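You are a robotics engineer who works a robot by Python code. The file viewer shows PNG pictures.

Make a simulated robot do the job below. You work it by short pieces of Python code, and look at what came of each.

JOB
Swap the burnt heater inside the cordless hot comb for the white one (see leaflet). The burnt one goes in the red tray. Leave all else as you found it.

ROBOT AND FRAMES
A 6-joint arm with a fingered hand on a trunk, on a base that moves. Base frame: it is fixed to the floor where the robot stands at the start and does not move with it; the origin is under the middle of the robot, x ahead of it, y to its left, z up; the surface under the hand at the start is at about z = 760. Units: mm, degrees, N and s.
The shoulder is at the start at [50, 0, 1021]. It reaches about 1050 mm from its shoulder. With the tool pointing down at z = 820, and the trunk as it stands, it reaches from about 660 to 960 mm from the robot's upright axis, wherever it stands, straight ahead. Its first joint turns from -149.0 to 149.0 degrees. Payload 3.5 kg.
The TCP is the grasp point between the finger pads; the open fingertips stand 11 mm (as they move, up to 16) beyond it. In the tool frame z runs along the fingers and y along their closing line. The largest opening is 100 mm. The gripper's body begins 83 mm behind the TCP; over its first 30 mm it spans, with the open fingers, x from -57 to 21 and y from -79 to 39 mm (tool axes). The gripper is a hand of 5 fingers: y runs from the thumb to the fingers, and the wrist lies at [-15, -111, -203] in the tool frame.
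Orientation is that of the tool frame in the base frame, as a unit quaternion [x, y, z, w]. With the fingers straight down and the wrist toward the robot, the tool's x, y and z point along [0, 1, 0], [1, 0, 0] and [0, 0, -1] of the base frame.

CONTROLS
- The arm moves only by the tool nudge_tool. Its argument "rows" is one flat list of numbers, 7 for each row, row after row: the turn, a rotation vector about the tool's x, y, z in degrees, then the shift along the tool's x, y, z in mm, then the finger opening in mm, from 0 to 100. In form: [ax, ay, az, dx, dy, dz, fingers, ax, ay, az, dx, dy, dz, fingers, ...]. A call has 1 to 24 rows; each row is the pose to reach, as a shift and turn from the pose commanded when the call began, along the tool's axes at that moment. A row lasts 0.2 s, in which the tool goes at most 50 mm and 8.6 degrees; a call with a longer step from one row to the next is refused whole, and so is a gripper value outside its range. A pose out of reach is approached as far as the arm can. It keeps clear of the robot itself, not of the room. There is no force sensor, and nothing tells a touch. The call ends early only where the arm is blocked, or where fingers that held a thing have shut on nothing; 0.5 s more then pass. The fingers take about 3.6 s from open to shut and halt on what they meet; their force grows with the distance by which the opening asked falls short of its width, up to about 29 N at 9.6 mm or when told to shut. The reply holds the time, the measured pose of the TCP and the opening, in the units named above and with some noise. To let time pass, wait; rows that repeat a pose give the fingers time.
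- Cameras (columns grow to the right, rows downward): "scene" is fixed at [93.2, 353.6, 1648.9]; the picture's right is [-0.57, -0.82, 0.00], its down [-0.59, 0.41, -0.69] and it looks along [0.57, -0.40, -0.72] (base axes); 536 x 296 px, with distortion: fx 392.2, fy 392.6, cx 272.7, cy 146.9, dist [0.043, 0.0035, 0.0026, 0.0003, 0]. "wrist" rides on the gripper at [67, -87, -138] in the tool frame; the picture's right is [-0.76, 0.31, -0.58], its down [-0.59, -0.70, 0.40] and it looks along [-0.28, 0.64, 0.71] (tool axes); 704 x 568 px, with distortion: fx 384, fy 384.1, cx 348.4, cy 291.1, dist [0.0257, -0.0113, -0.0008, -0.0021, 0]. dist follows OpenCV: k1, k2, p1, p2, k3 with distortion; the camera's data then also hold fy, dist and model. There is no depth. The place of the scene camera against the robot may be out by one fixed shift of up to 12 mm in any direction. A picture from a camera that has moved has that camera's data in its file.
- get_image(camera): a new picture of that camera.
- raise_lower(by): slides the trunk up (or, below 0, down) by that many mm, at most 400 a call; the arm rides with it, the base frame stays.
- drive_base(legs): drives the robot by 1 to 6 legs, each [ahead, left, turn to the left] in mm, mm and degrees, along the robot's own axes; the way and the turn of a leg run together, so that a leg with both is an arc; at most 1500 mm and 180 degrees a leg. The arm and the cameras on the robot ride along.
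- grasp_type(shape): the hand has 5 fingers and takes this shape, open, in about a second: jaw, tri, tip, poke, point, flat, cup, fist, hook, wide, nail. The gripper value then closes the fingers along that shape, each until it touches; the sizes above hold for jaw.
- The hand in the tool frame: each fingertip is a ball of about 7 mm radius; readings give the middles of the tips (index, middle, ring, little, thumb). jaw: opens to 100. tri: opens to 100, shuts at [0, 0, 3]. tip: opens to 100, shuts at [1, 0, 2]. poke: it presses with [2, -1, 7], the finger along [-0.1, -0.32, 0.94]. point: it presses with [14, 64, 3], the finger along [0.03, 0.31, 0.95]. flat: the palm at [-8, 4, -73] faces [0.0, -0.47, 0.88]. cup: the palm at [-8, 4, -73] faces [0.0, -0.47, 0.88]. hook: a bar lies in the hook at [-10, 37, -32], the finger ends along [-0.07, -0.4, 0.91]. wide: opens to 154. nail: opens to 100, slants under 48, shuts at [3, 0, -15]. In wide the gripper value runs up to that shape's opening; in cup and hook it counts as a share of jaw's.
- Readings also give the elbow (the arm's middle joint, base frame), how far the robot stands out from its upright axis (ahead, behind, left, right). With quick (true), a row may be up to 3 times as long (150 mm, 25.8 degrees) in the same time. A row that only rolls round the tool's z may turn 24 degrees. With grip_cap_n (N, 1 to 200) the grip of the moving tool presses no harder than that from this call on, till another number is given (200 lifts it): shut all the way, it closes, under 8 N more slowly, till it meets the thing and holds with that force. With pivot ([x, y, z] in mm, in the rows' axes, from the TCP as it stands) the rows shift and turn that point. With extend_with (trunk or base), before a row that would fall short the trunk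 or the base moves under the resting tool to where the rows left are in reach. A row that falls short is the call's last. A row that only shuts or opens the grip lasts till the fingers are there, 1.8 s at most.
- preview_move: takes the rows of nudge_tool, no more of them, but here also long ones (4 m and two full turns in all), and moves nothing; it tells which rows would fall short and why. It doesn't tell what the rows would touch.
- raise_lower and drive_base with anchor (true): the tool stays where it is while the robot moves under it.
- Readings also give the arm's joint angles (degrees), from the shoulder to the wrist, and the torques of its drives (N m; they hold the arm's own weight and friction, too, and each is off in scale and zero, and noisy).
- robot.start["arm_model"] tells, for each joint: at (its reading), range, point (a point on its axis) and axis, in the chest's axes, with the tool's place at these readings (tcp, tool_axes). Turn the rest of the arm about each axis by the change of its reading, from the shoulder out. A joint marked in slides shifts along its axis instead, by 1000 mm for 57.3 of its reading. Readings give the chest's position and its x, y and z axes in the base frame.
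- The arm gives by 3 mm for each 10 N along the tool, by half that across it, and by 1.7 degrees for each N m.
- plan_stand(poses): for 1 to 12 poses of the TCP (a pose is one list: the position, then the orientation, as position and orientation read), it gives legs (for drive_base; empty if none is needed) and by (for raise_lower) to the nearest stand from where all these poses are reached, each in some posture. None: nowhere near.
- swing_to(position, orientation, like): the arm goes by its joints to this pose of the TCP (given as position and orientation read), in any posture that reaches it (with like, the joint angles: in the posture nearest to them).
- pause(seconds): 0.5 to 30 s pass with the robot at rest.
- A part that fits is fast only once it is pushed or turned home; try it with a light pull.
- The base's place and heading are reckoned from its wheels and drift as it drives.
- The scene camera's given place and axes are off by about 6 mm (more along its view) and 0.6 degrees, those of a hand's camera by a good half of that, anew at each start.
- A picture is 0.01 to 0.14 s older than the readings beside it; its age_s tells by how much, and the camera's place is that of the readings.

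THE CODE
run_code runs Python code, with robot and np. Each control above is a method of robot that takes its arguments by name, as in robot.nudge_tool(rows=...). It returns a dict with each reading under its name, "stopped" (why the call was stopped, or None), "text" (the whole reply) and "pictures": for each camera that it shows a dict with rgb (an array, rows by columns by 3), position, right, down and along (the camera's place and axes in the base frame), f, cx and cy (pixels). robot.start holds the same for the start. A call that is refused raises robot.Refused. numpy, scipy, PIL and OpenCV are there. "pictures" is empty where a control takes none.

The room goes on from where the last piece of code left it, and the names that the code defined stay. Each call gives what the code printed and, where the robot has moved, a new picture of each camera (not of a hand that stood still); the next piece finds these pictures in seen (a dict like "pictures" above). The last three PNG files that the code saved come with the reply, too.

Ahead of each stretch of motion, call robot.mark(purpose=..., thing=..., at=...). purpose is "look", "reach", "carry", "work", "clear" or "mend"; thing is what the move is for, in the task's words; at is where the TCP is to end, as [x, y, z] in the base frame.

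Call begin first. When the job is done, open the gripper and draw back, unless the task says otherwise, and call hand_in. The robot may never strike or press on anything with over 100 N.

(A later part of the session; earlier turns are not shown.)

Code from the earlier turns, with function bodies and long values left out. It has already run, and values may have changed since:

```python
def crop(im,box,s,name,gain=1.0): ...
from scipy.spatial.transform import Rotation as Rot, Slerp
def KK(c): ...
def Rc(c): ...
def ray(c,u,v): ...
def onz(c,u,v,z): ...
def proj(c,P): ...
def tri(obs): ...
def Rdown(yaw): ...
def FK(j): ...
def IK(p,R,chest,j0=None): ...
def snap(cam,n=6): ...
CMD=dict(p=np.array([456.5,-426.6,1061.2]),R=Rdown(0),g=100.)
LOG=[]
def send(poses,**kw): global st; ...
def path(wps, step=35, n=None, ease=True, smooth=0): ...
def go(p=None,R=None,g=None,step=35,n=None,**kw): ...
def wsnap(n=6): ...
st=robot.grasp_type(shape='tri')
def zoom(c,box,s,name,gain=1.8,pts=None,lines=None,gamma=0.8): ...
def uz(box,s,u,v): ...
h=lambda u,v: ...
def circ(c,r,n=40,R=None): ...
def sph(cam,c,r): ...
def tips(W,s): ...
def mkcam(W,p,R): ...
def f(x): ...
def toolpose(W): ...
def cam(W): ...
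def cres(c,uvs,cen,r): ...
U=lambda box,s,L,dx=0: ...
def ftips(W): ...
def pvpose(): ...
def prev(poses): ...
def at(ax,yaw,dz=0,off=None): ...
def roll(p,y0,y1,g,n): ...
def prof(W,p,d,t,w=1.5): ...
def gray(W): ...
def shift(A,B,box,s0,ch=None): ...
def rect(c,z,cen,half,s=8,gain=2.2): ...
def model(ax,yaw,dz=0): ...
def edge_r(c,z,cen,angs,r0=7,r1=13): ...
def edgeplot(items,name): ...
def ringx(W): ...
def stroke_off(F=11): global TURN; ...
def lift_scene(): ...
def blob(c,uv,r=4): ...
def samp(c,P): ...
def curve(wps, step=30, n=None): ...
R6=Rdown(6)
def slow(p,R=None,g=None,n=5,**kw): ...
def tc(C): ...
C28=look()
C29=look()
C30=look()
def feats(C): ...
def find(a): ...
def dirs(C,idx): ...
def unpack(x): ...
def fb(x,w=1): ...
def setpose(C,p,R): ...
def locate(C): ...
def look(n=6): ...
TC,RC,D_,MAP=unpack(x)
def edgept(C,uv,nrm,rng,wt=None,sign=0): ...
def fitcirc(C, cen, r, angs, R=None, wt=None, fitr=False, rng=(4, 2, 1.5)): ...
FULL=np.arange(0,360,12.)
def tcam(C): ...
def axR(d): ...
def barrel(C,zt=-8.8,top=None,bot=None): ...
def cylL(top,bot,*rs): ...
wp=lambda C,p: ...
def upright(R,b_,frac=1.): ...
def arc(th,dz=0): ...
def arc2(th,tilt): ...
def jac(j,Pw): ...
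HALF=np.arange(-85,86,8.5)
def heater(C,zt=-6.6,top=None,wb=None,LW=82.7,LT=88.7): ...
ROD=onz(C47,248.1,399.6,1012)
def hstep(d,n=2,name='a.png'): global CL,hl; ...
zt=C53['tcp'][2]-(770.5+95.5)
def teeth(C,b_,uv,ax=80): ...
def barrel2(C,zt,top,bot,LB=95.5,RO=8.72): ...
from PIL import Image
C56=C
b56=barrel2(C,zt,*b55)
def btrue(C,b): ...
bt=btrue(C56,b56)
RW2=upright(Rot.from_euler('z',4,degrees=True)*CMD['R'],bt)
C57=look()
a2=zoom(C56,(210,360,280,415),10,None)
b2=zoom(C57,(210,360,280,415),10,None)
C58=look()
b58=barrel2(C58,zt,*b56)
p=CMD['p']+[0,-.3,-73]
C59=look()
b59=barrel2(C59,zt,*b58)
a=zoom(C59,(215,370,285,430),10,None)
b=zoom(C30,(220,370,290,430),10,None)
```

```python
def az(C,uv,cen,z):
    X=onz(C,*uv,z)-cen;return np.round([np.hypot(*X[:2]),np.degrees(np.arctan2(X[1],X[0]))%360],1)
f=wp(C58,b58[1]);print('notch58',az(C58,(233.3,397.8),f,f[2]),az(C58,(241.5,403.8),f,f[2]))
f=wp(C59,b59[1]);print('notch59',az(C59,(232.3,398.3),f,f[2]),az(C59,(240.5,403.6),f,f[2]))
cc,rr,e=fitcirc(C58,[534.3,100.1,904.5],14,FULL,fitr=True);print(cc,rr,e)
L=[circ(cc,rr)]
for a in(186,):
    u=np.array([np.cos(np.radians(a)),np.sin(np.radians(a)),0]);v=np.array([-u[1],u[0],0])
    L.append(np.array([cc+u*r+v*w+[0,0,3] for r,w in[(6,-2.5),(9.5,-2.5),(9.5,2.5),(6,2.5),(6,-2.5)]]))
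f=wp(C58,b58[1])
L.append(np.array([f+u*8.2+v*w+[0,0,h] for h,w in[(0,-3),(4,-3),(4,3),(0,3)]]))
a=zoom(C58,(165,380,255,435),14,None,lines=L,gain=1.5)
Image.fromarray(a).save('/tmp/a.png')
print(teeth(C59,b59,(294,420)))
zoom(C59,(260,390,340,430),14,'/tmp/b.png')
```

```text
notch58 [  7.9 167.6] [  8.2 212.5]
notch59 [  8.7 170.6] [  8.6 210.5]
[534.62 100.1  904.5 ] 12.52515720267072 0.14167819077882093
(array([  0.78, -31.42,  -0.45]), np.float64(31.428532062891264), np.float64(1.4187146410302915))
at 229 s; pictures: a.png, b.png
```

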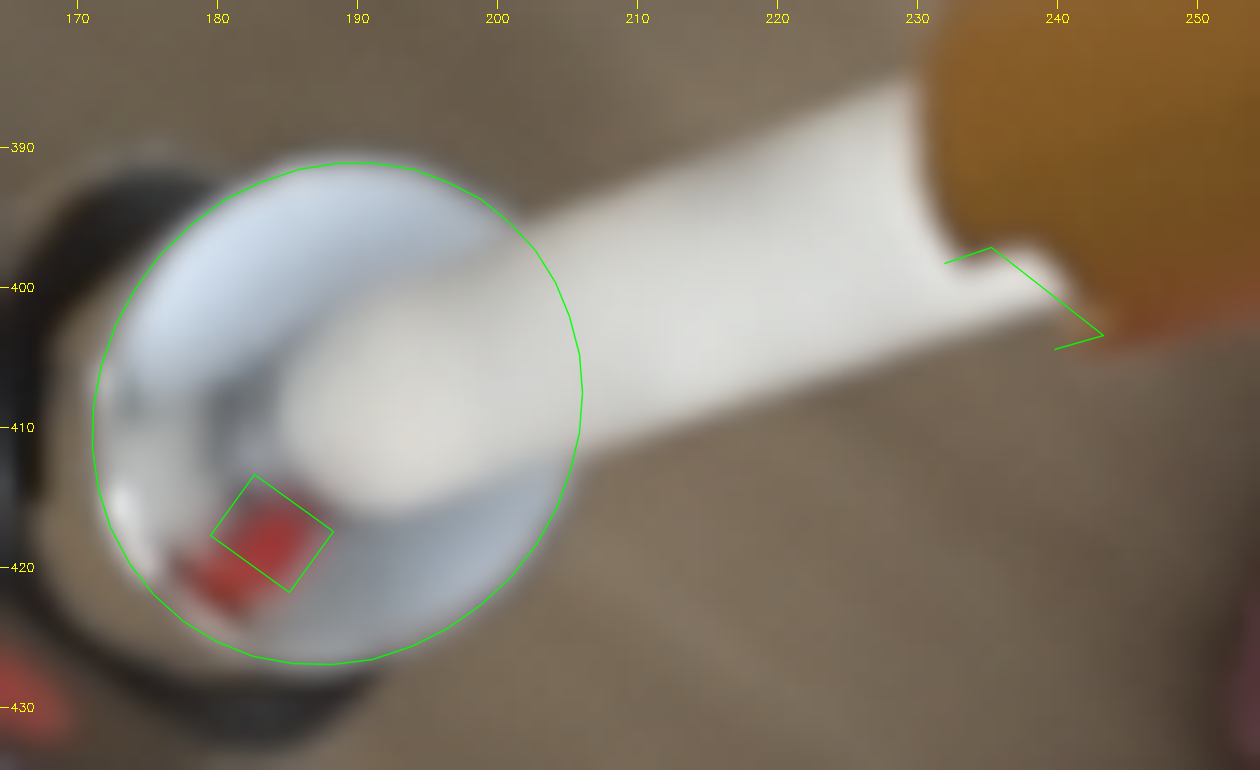

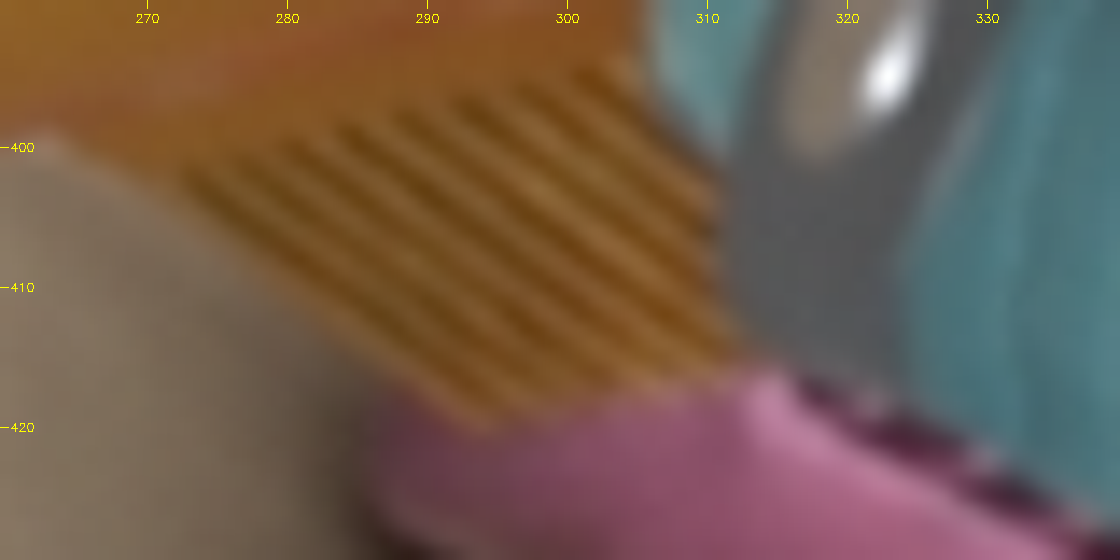

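```python
RW3=Rot.from_euler('z',-1.5,degrees=True)*RW2
p=CMD['p']+[-.4,.6,-9.3]
robot.mark(purpose='carry',thing='brass barrel of the hot comb (notch onto the red lug)',at=[float(x) for x in p])
send(slow(p,RW3,n=7))
C60=look();b60=barrel2(C60,zt,*b59)
print(shift(C59,C60,(280,395,305,412),(0,0)))
zoom(C60,(180,320,400,460),5,'/tmp/a.png',pts=[ROD])
a=zoom(C60,(210,365,280,425),10,None);b=zoom(C30,(220,370,290,430),10,None)
Image.fromarray(np.hstack([a,b])).save('/tmp/b.png')
```

```text
t 230.9 cmd [534.46  99.93 984.87] meas-cmd [-0.86  0.27  1.23] rot [-0.02 -0.27  0.25] grip 11.1 stopped None tq [0.57, 10.91, -0.3, 11.99, 0.03, 0.89, -0.03]
tcp [535.38  99.79 987.3 ] err [ 0.91 -0.14  2.43] rot [-0.   -0.14  0.13] (260, np.float64(0.18)) [[8.1, 11.6, 3.1], [-10.1, 9.2, 3.7]] [0.0, -13.2, 3.1]
top [ -1.68  -0.47 -13.2 ] bot [12.51 -5.54 81.11] tilt [ 8.52 -3.04] bias -1.48 0.04 world [ 534.55   99.55 1000.59] [531.77 102.13 905.16]
(array([3.45, 2.  ]), np.float64(2.599214666315174))
at 231 s; pictures: scene, wrist, a.png, b.png
```

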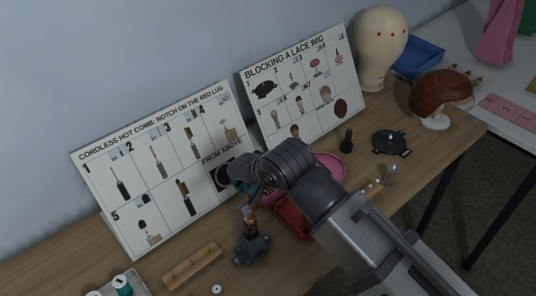

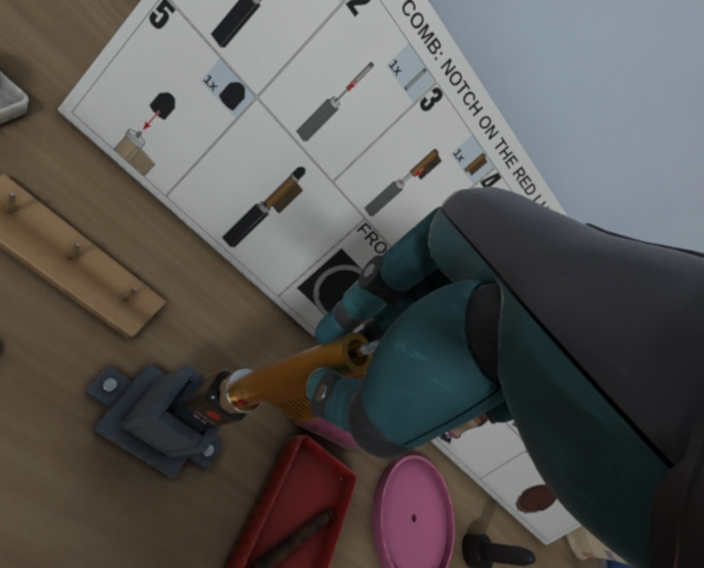

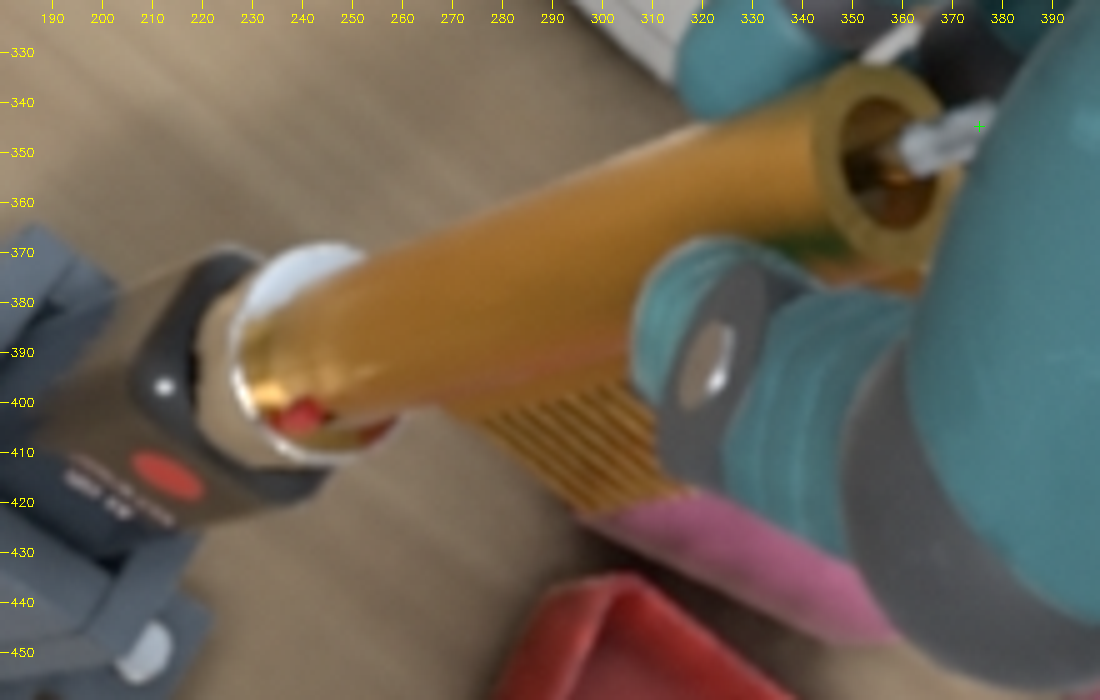

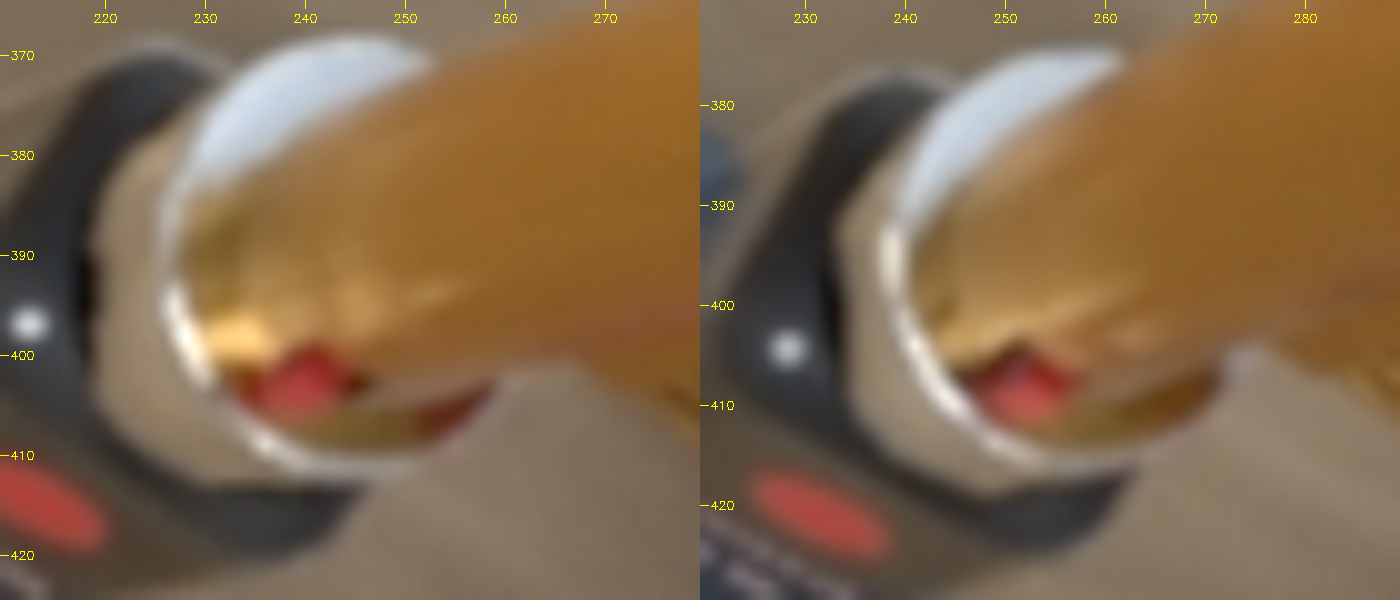

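```python
p=CMD['p']+[-.3,.2,-1.3]
robot.mark(purpose='work',thing='brass barrel of the hot comb (press home)',at=[float(x) for x in p])
send([(p,RW3,0)])
robot.mark(purpose='clear',thing='brass barrel of the hot comb',at=[float(x) for x in p])
send([(p,RW3,34)])
C61=look()
zoom(C61,(180,320,400,460),5,'/tmp/a.png',pts=[ROD],lines=[circ([534.35,100.15,1000.3],5.75)])
print(fitcirc(C61,[534.35,100.15,1000.3],5.75,FULL,wt=(1,1,0),fitr=True),fitcirc(C29,[534.35,100.15,1000.3],5.75,FULL,wt=(1,1,0),fitr=True))
a=zoom(C61,(210,365,280,425),10,None);b=zoom(C29,(220,370,290,430),10,None)
a2=zoom(C61,(325,320,395,380),10,None);b2=zoom(C29,(315,320,385,380),10,None)
Image.fromarray(np.vstack([np.hstack([a,b]),np.hstack([a2,b2])])).save('/tmp/b.png')
```

```text
t 231.5 cmd [534.16 100.13 983.57] meas-cmd [ 0.74 -1.03  2.83] rot [-0.1  -0.2   0.16] grip 11.5 stopped None tq [-0.03, 7.81, -1.0, 9.4, -0.14, 0.56, 0.03]
t 233.2 cmd [534.16 100.13 983.57] meas-cmd [ 0.84 -0.43  1.43] rot [-0.1  -0.2   0.16] grip 34.6 stopped None tq [0.17, 9.99, -0.14, 10.65, -0.03, 1.1, 0.05]
tcp [535.22  99.8  984.95] err [ 1.05 -0.32  1.38] rot [-0.02 -0.18  0.13] (236, np.float64(0.2)) [[8.8, 23.7, 4.1], [-9.2, 24.2, 4.4]] [-0.9, -25.2, 2.9]
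(array([ 534.9 ,   99.12, 1000.3 ]), np.float64(5.76959052335239), np.float64(0.048605381227641686)) (array([ 534.42,   99.15, 1000.3 ]), np.float64(5.721113714524898), np.float64(0.04409130624090141))
at 233 s; pictures: scene, wrist, a.png, b.png
```

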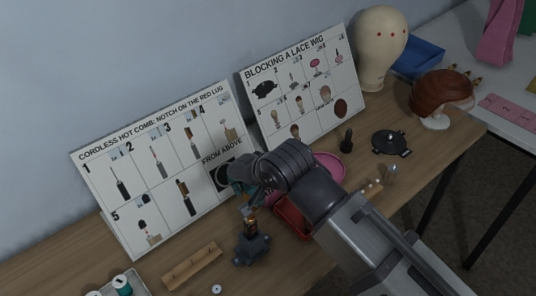

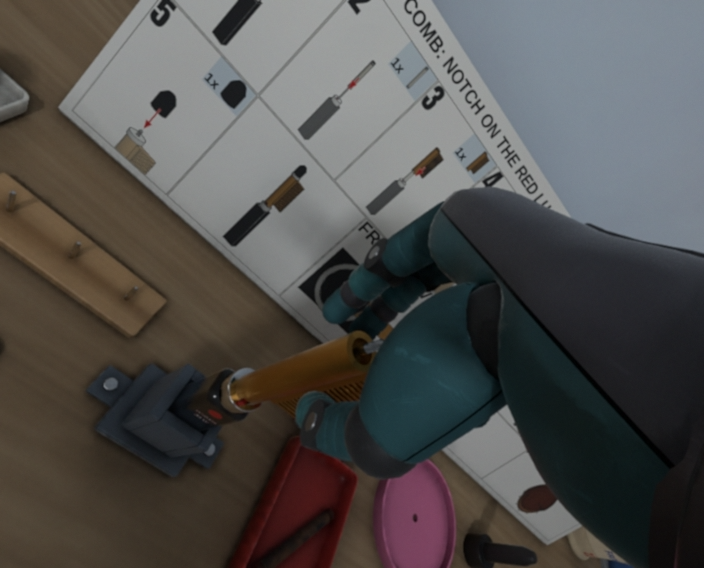

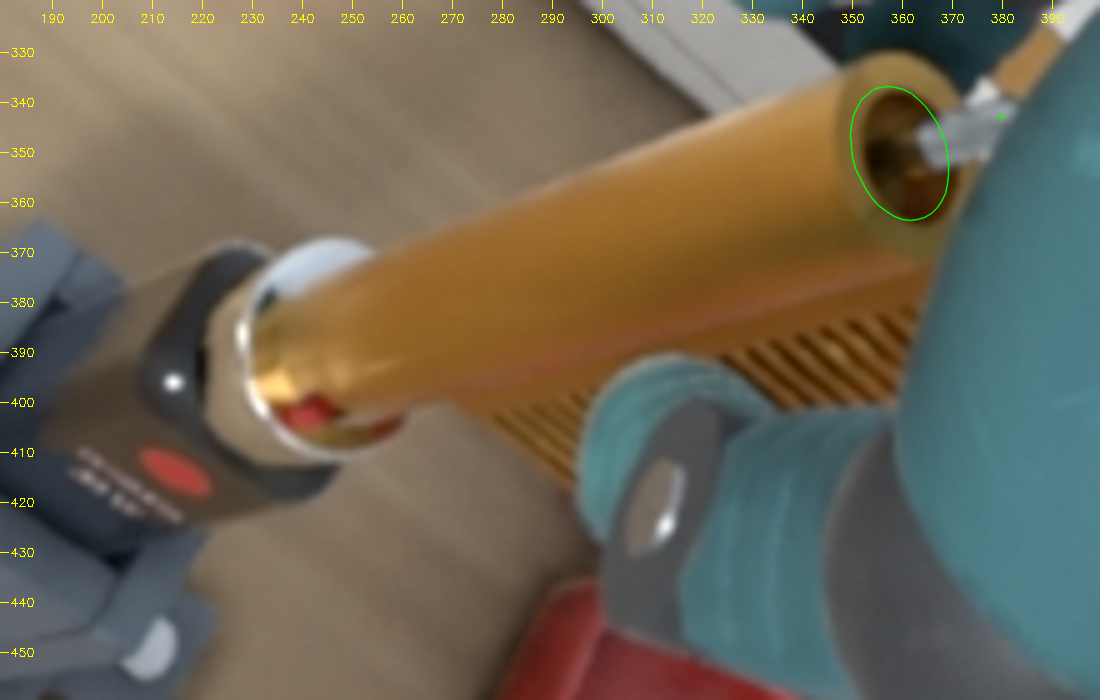

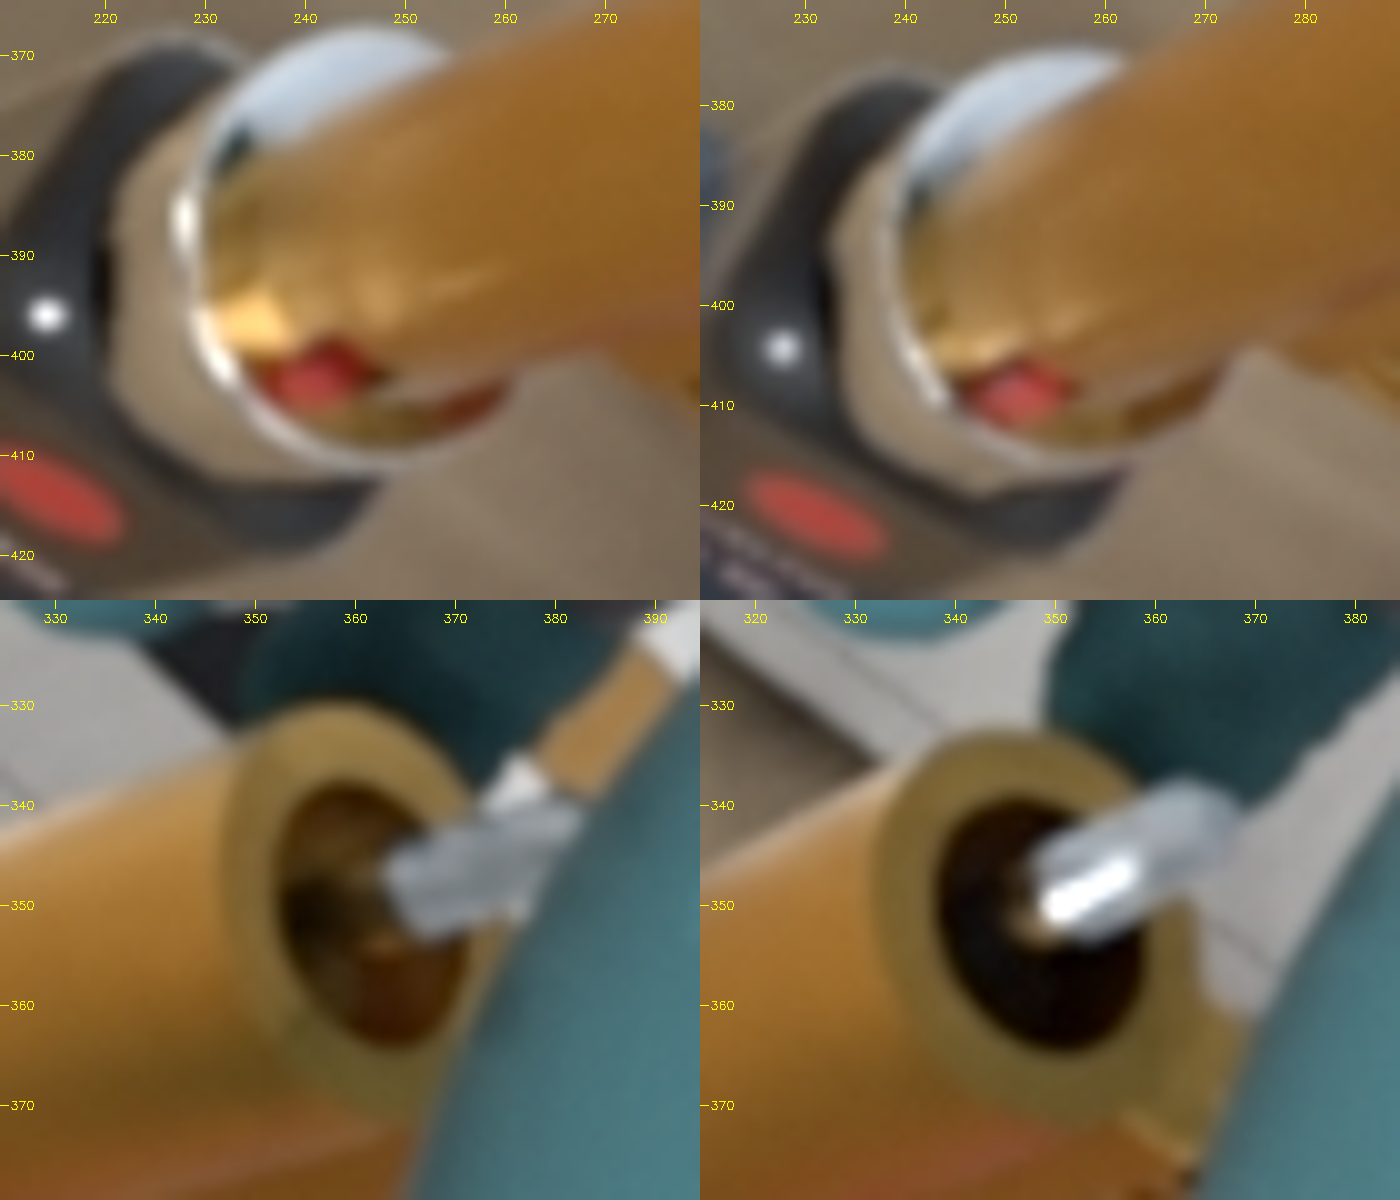

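```python
robot.mark(purpose='reach',thing='steel ring of the hot comb',at=[494.5,224,772.5])
P=curve([((534.5,104,1048),R6,34),((502,215,1035),R6,34),((494.5,224,880),R6,34),((494.5,224,786),R6,34)],n=22)
for q in P: print(q[0])
prev(P)
send(P)
C62=look()
zoom(C62,(260,280,420,430),7,'/tmp/a.png')
zoom(C28,(260,280,420,430),7,'/tmp/b.png');print(C28['tcp'])
```

```text
[534.2  100.51 990.02]
[ 534.25  101.16 1000.76]
[ 534.32  101.94 1013.64]
[ 534.3   103.33 1030.38]
[ 532.82  109.43 1043.57]
[ 527.86  126.68 1045.24]
[ 521.28  149.16 1042.71]
[ 514.67  171.74 1040.07]
[ 507.52  196.13 1036.95]
[ 501.99  213.96 1025.08]
[ 500.35  216.98 1000.84]
[499.1  218.48 975.09]
[497.75 220.1  947.2 ]
[496.51 221.59 921.45]
[495.38 222.94 897.85]
[494.62 223.86 874.22]
[494.5  224.   852.71]
[494.5  224.   833.34]
[494.5  224.   816.13]
[494.5  224.   803.21]
[494.5  224.   792.46]
[494.5 224.  786. ]
t 238.1 cmd [494.5 224.  786. ] meas-cmd [-1.   0.1  1.4] rot [-0.15 -0.17  0.08] grip 34.6 stopped None tq [-0.51, 10.04, -0.68, -2.0, -0.11, 1.04, 0.07]
tcp [494.5  224.37 787.95] err [0.   0.37 1.95] rot [-0.22 -0.14  0.09] (62, np.float64(0.35)) [[8.8, 23.7, 4.1], [-9.2, 24.2, 4.4]] [-0.9, -25.2, 2.9]
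[495.06 224.   771.47]
at 238 s; pictures: scene, wrist, a.png, b.png
```

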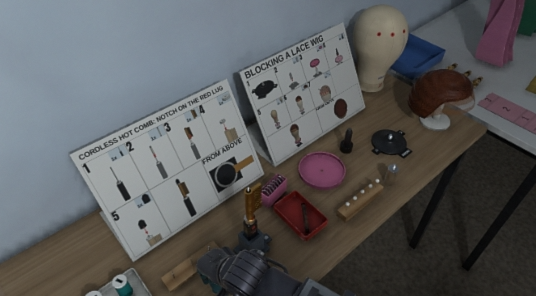

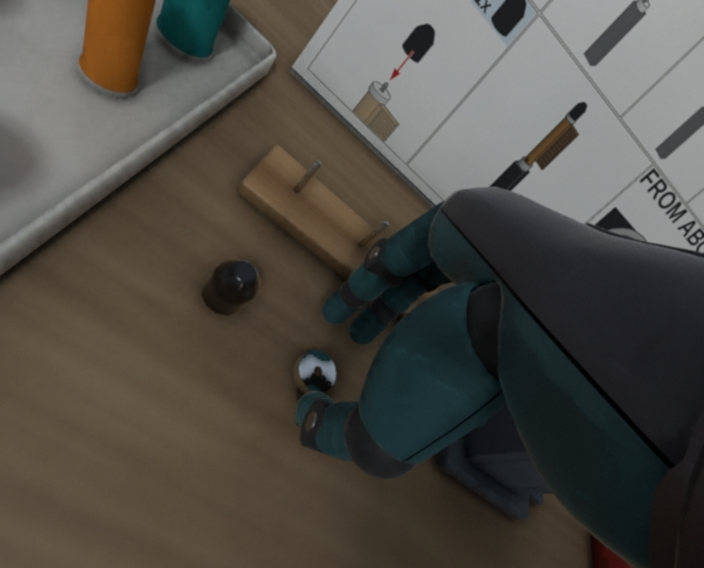

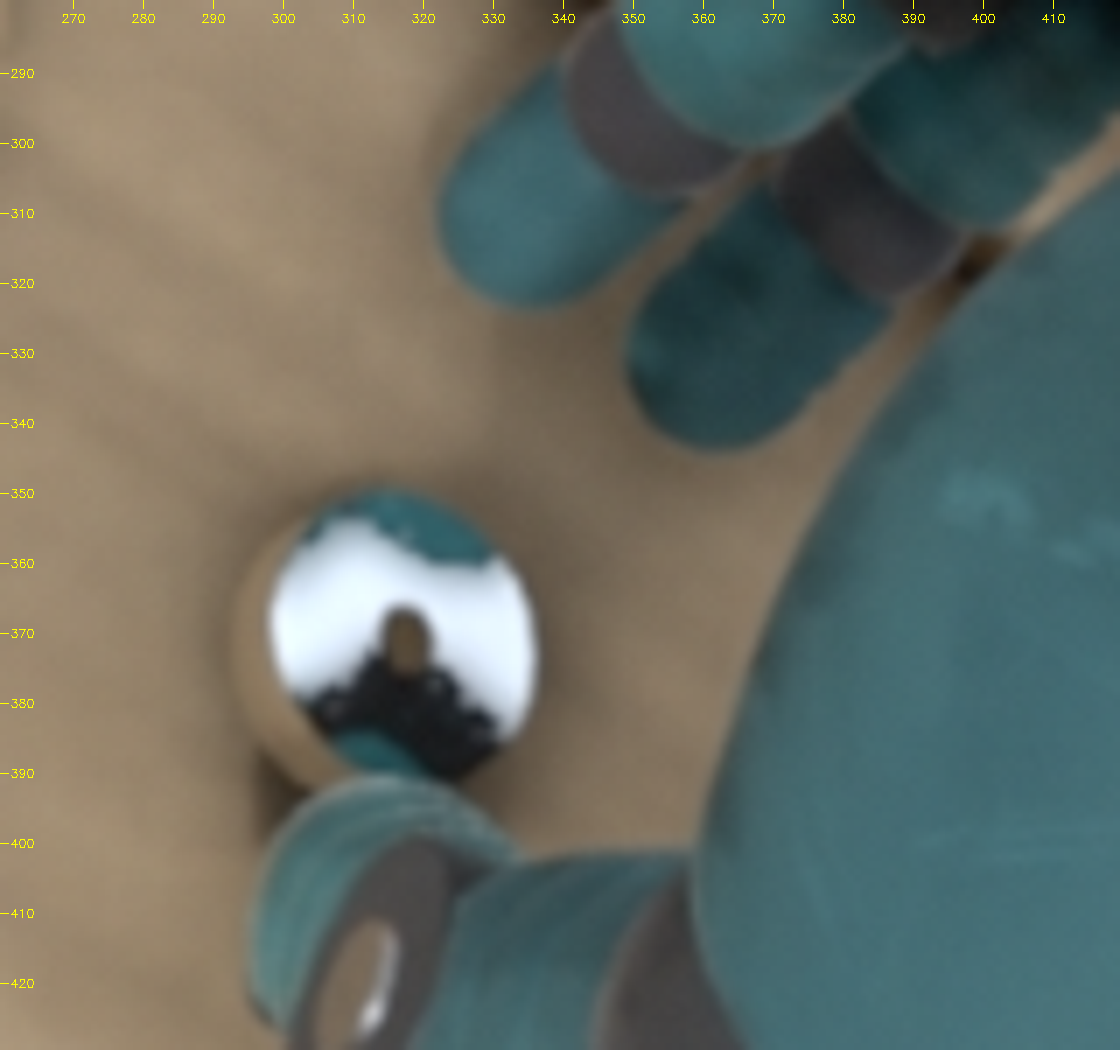

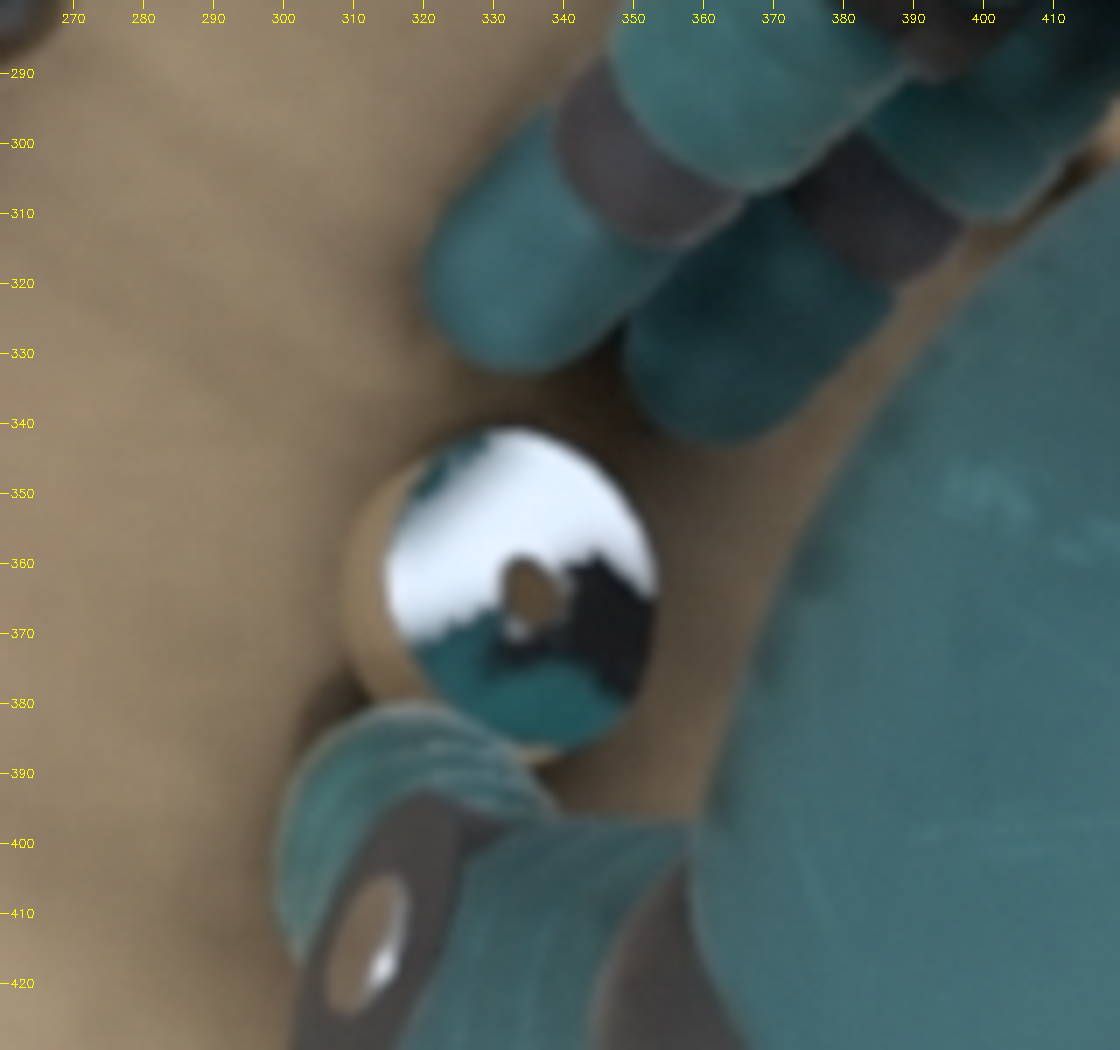

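```python
print(FULL,HALF)
for C in (C62,C28):
    for z in (766.5,767.2,768):
        c0=onz(C,*( (317.5,371) if C is C62 else (334,364)),z)
        c,r,e=fitcirc(C,c0,10.4,FULL,fitr=True,rng=(3,1.5,1));print(c,r,e,C['R'].inv().apply(c-C['tcp']))
for nm in ['C23','C24','C25','C26','C27']:
    if nm in globals(): print(nm,globals()[nm]['tcp'])
for c,r in LOG:
    if abs(c['p'][1]-226)<3 or abs(c['p'][2]-1007)<3: print(r['t'],c['p'],c['g'],r['position'],r['gripper_width'],r['fingertips'][0],r['fingertips'][1],r['fingertips'][4],r['joint torques'])
ims=[zoom(globals()[n],(290,310,390,410),6,None) for n in ['C23','C24','C25','C26']]
Image.fromarray(np.vstack([np.hstack(ims[:2]),np.hstack(ims[2:])])).save('/tmp/a.png')
```

```text
[  0.  12.  24.  36.  48.  60.  72.  84.  96. 108. 120. 132. 144. 156. 168. 180. 192. 204. 216. 228. 240. 252. 264. 276. 288. 300. 312. 324. 336.
 348.] [-85.  -76.5 -68.  -59.5 -51.  -42.5 -34.  -25.5 -17.   -8.5   0.    8.5  17.   25.5  34.   42.5  51.   59.5  68.   76.5  85. ]
[495.83 221.61 766.5 ] 10.488409409101624 0.1477332858767033 [-2.79  0.98 21.47]
[495.41 221.86 767.2 ] 10.442272461459542 0.13964554049035716 [-2.51  0.6  20.77]
[494.93 222.14 768.  ] 10.388907837972688 0.13893094002235884 [-2.18  0.15 19.96]
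[495.17 221.61 766.5 ] 10.515301761176644 0.1410244570313468 [-2.38 -0.15  4.97]
[494.7  221.91 767.2 ] 10.461455400746805 0.14241272177413222 [-2.04 -0.59  4.26]
[494.17 222.24 768.  ] 10.40350667692004 0.13996358609232473 [-1.65 -1.09  3.46]
C23 [ 534.86   98.43 1025.53]
C24 [ 534.63  100.   1007.41]
C25 [ 534.69  100.26 1007.54]
C26 [ 534.6   100.76 1029.82]
C27 [496.06 225.17 772.34]
136.7 [ 534.3  100.8 1007.3] 34.0 [535.0, 98.9, 1008.2] 32.9 [9.0, 24.5, 4.5] [-9.2, 23.7, 4.0] [-0.1, -24.9, 2.6] [-0.53, 11.03, -0.7, 12.08, 0.02, 1.01, 0.05]
138.4 [ 534.3  100.8 1007.3] 0 [535.1, 99.0, 1008.2] 12.6 [9.7, 9.4, 3.4] [-9.7, 12.2, 4.9] [-0.2, -16.6, 2.5] [0.61, 10.0, -0.51, 12.79, -0.14, 1.12, 0.07]
144.0 [495.  226.  770.5] 0 [495.3, 224.8, 772.1] 11.7 [8.2, 10.1, 1.7] [-8.2, 13.3, 3.9] [1.3, -15.8, 2.2] [0.58, 7.48, -0.24, -3.95, -0.12, 0.06, -0.03]
146.0 [495.  226.  771.8] 32 [495.2, 224.9, 771.8] 35.5 [8.4, 19.2, 3.1] [-8.6, 24.4, 2.4] [-0.3, -20.2, 1.1] [0.29, 10.24, -0.88, -3.55, -0.23, 1.11, 0.02]
238.1 [494.5 224.  786. ] 34.0 [493.5, 224.1, 787.4] 34.6 [8.8, 23.7, 4.1] [-9.2, 24.2, 4.4] [-0.9, -25.2, 2.9] [-0.51, 10.04, -0.68, -2.0, -0.11, 1.04, 0.07]
at 238 s; pictures: a.png
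```

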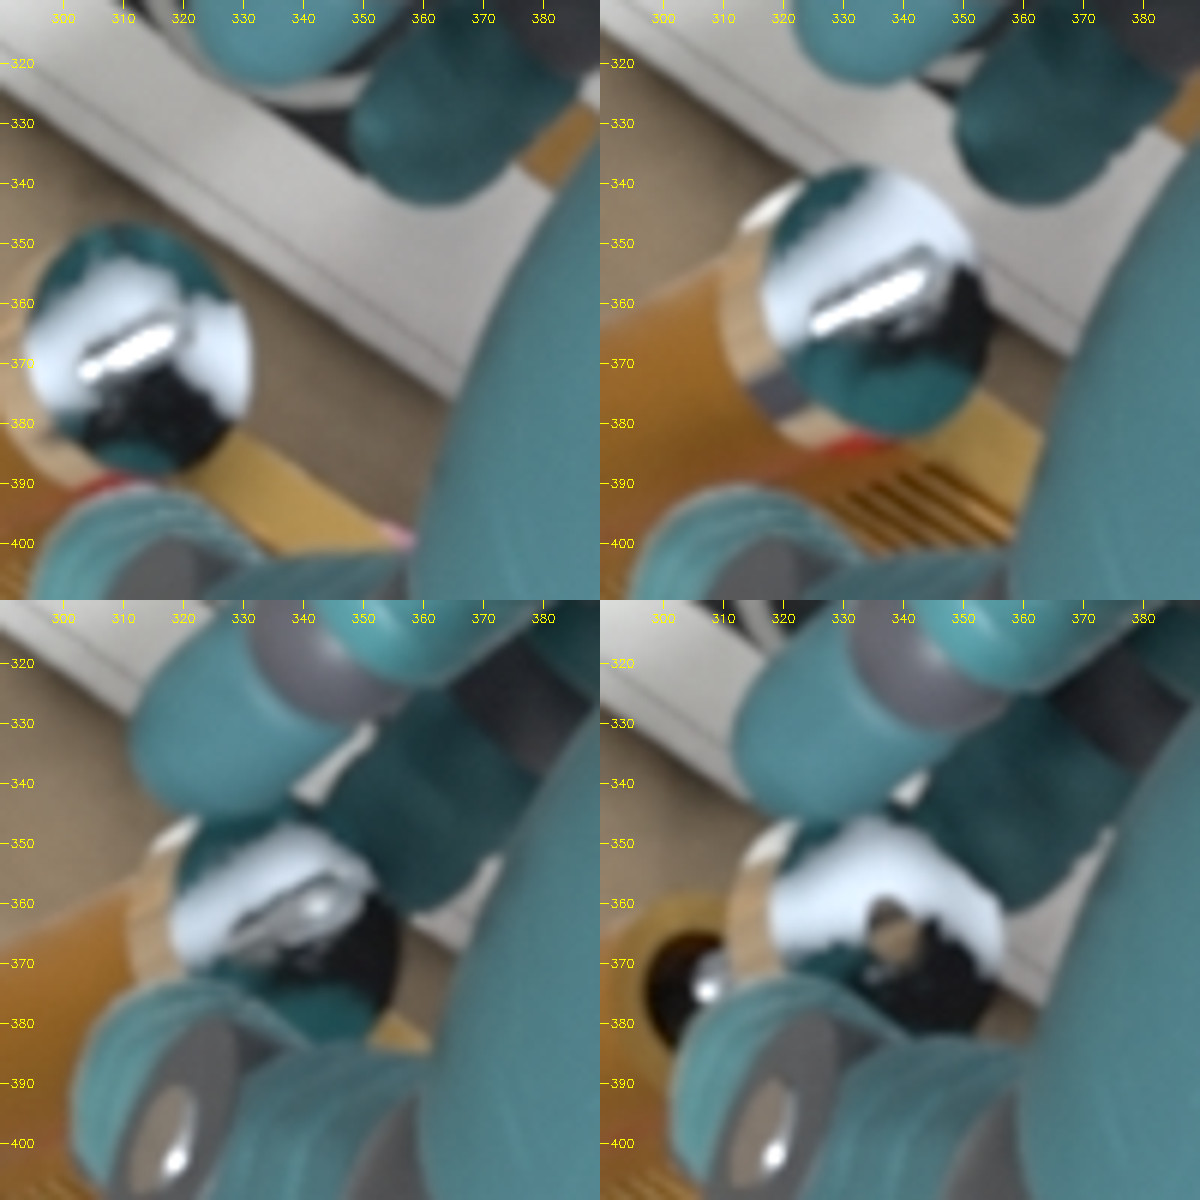

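```python
RR=R6*Rot.from_euler('x',-2,degrees=True)
send(slow((496.2,223.1,770.2),RR,31,n=6))
def ringT(C,uv,zt_=4.5,r=10.42):
    T=tcam(C);Rr=C['R'].inv()
    c0=onz(T,*uv,zt_);c,rr,e=fitcirc(T,c0,r,FULL,Rr,fitr=True,rng=(3,1.5,1))
    c2=TC+(c-TC)*r/rr;print('ring tool',c,rr,e,'scaled',c2,'world',wp(C,c2));return c2
C63=look();ringT(C63,(334,364))
zoom(C63,(260,280,420,430),7,'/tmp/a.png')
```

```text
t 239.4 cmd [496.2 223.1 770.2] meas-cmd [ 1.3 -0.5  2.8] rot [0.05 0.06 0.16] grip 32.1 stopped None tq [0.96, 8.29, -0.25, -0.93, 0.04, 0.72, -0.04]
tcp [497.39 222.69 773.27] err [ 1.19 -0.41  3.07] rot [-0.04  0.16  0.13] (60, np.float64(0.31)) [[9.1, 21.4, 3.2], [-8.9, 22.8, 4.0]] [0.6, -22.8, 1.7]
ring tool [-1.46 -1.7   4.48] 8.309285689780662 0.22639318526676178 scaled [-17.93  20.18  40.81] world [520.66 207.14 733.14]
at 239 s; pictures: scene, wrist, a.png
```

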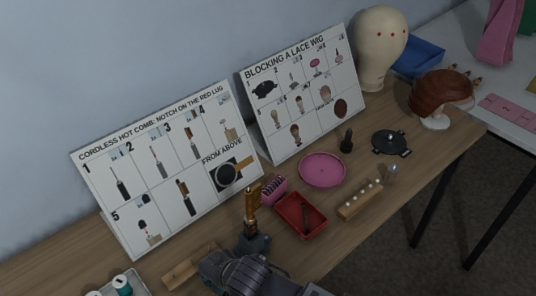

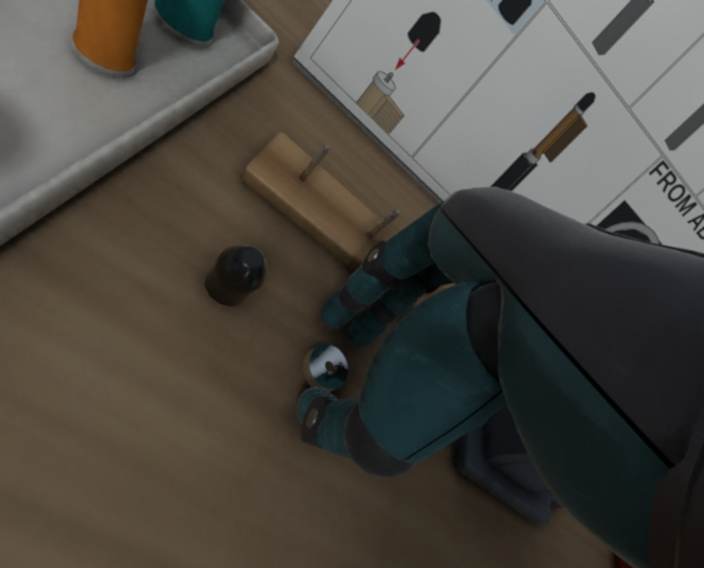

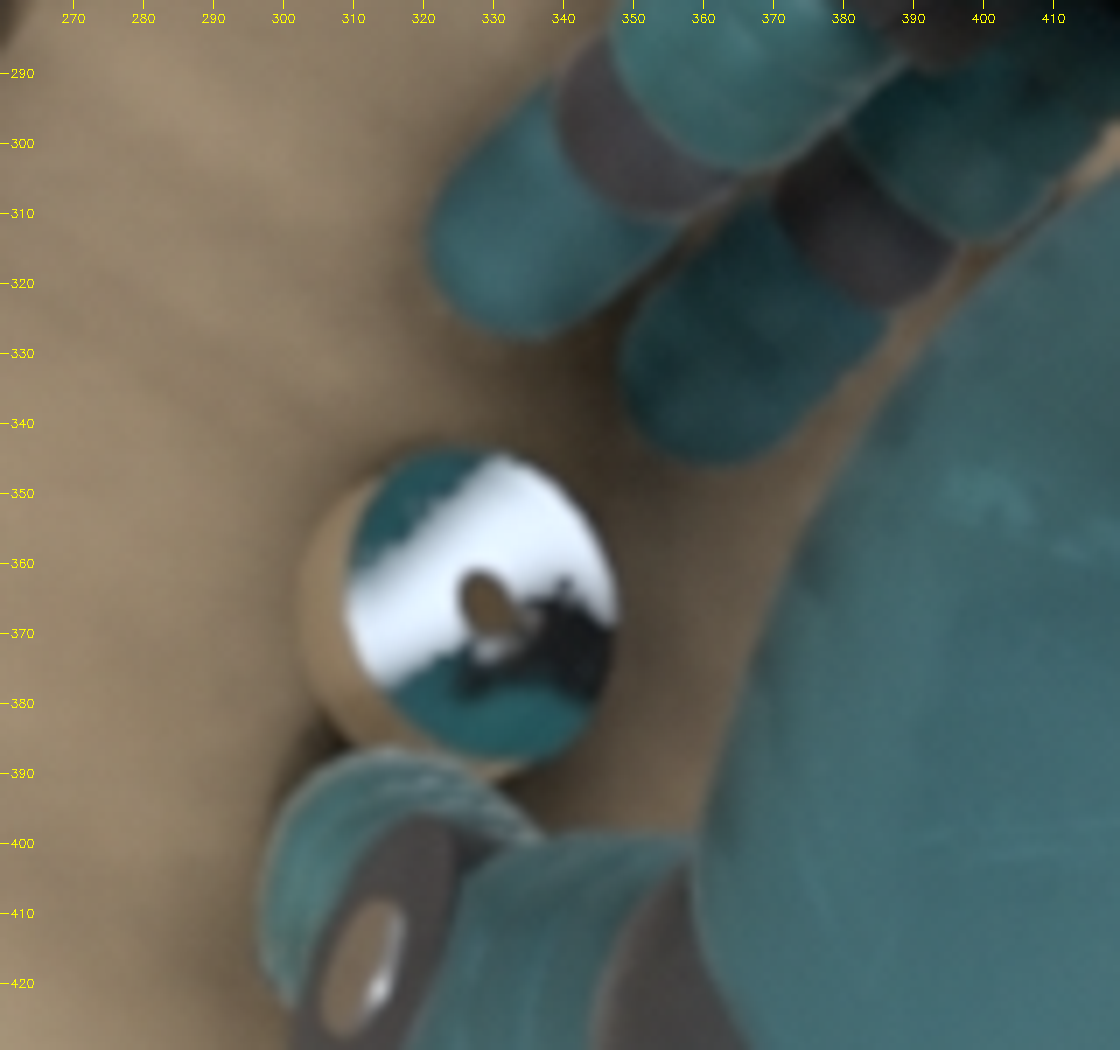

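```python
print(st['fingertips']);print([wp(C63,np.array(f)) for f in st['fingertips']])
ringT(C63,(328,366.5),6)
ringT(C28,(334,364),4)
ringT(C62,(317.5,371),20.5)
r=robot.get_image(camera='wrist');print({k:v for k,v in r.items() if k not in('pictures','text')})
S=snap('scene',8);zoom(S,(150,200,310,296),7,'/tmp/a.png')
for uv in [(243,178),(282,131),(360,250)]: print(onz(C63,*uv,772))
```

```text
[[9.1, 21.4, 3.2], [-8.9, 22.8, 4.0], [-23.6, -17.1, -40.8], [-32.4, -15.3, -48.6], [0.6, -22.8, 1.7]]
[array([517.79, 234.03, 770.76]), array([521.13, 216.29, 770.01]), array([481.61, 197.27, 813.51]), array([484.09, 188.69, 821.37]), array([474.72, 220.86, 770.84])]
ring tool [-0.41 -2.34  6.02] 10.503380103400389 0.11502771515673516 scaled [ 0.09 -3.02  4.88] world [494.54 222.48 768.3 ]
ring tool [-1.94 -0.75  4.  ] 10.447256969469208 0.1416824481308101 scaled [-1.77 -0.97  3.63] world [494.29 222.14 767.83]
ring tool [-2.41  0.45 20.5 ] 10.41640430711109 0.14498953240522283 scaled [-2.43  0.48 20.56] world [495.29 221.92 767.41]
{'stopped': None, 'taken': ''}
[542.36 308.74 772.  ]
[592.52 316.19 772.  ]
[564.5  240.26 772.  ]
at 239 s; pictures: a.png
```

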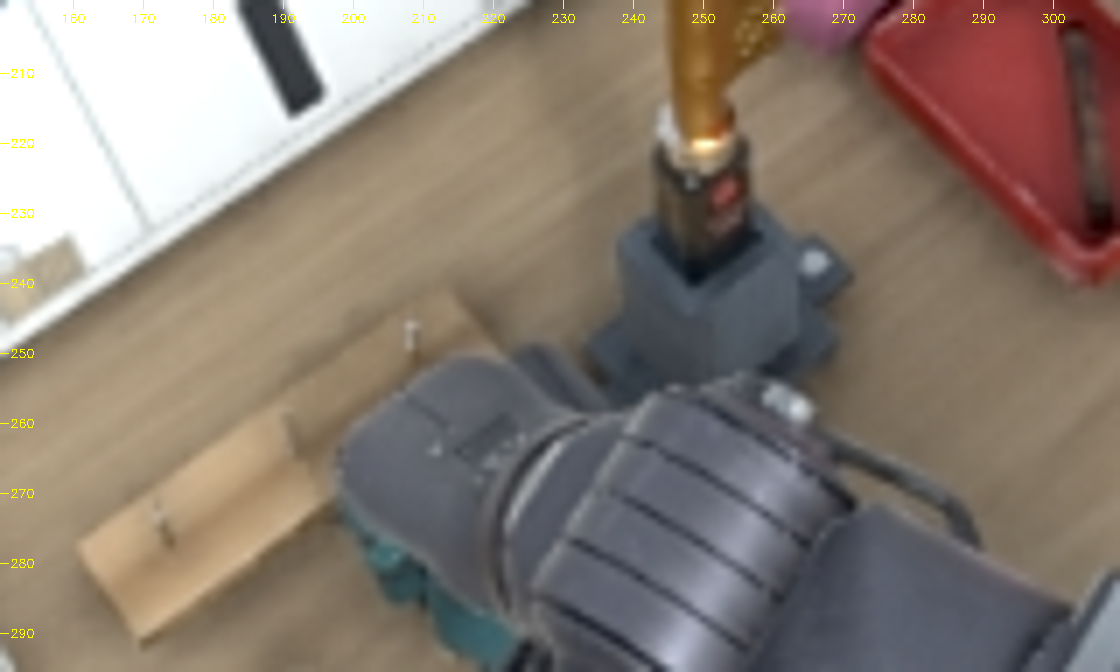

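```python
p=CMD['p'].copy()
send([(p,RR,0)],grip_cap_n=6)
C64=look()
zoom(C64,(280,300,390,410),8,'/tmp/a.png')
```

```text
t 241.7 cmd [496.2 223.1 770.2] meas-cmd [ 1.4 -0.7  3. ] rot [0.05 0.06 0.16] grip 14.4 stopped None tq [-0.31, 8.15, -0.07, -1.06, -0.07, 0.93, 0.07]
tcp [497.42 222.56 773.41] err [ 1.22 -0.54  3.21] rot [-0.05  0.13  0.1 ] (54, np.float64(0.25)) [[8.1, 12.0, 3.0], [-7.8, 9.9, 3.3]] [0.0, -14.5, 2.9]
at 242 s; pictures: scene, wrist, a.png
```

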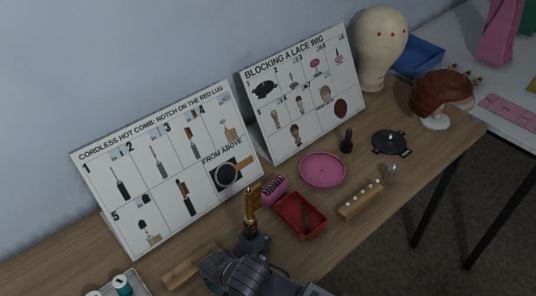

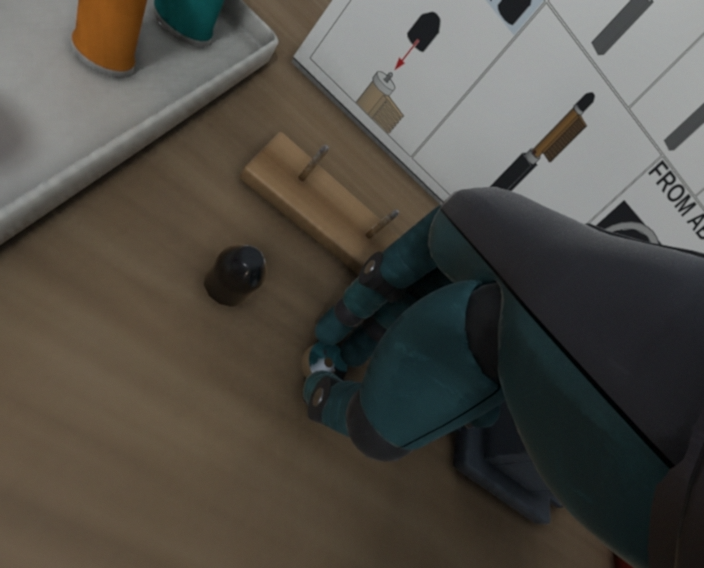

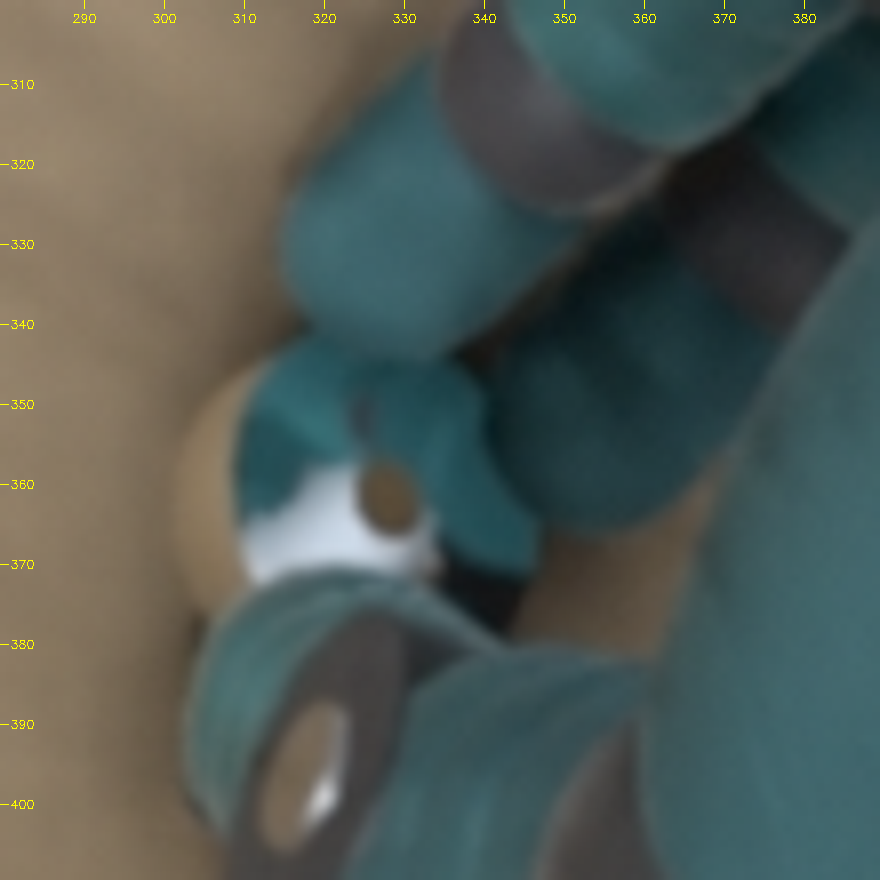

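```python
robot.mark(purpose='carry',thing='steel ring of the hot comb (back onto the rod)',at=[535,100,1010])
send([(p+[0,0,d],RR,0) for d in (3,8,14,20)])
C65=look()
print(shift(C64,C65,(305,350,336,370),(0,0)))
a=zoom(C64,(290,320,370,400),8,None);b=zoom(C65,(290,320,370,400),8,None)
Image.fromarray(np.hstack([a,b])).save('/tmp/a.png')
```

```text
t 242.9 cmd [496.2 223.1 790.2] meas-cmd [ 0.5 -2.1  2.1] rot [-0.11  0.05  0.16] grip 3.5 stopped stopped in row 4: the held thing left the tool; the commanded pose is now the measured one tq [-0.05, 9.83, -0.35, -1.65, -0.11, 1.12, 0.13]
tcp [497.42 221.97 791.93] err [ 1.22 -1.13  1.73] rot [-0.09  0.17  0.1 ] (79, np.float64(0.36)) [[8.9, 8.1, 2.2], [-9.0, 5.8, 3.9]] [0.0, -9.8, 2.2]
(array([-17.06, -16.43]), np.float64(15.908379165659214))
at 243 s; pictures: scene, wrist, a.png
```

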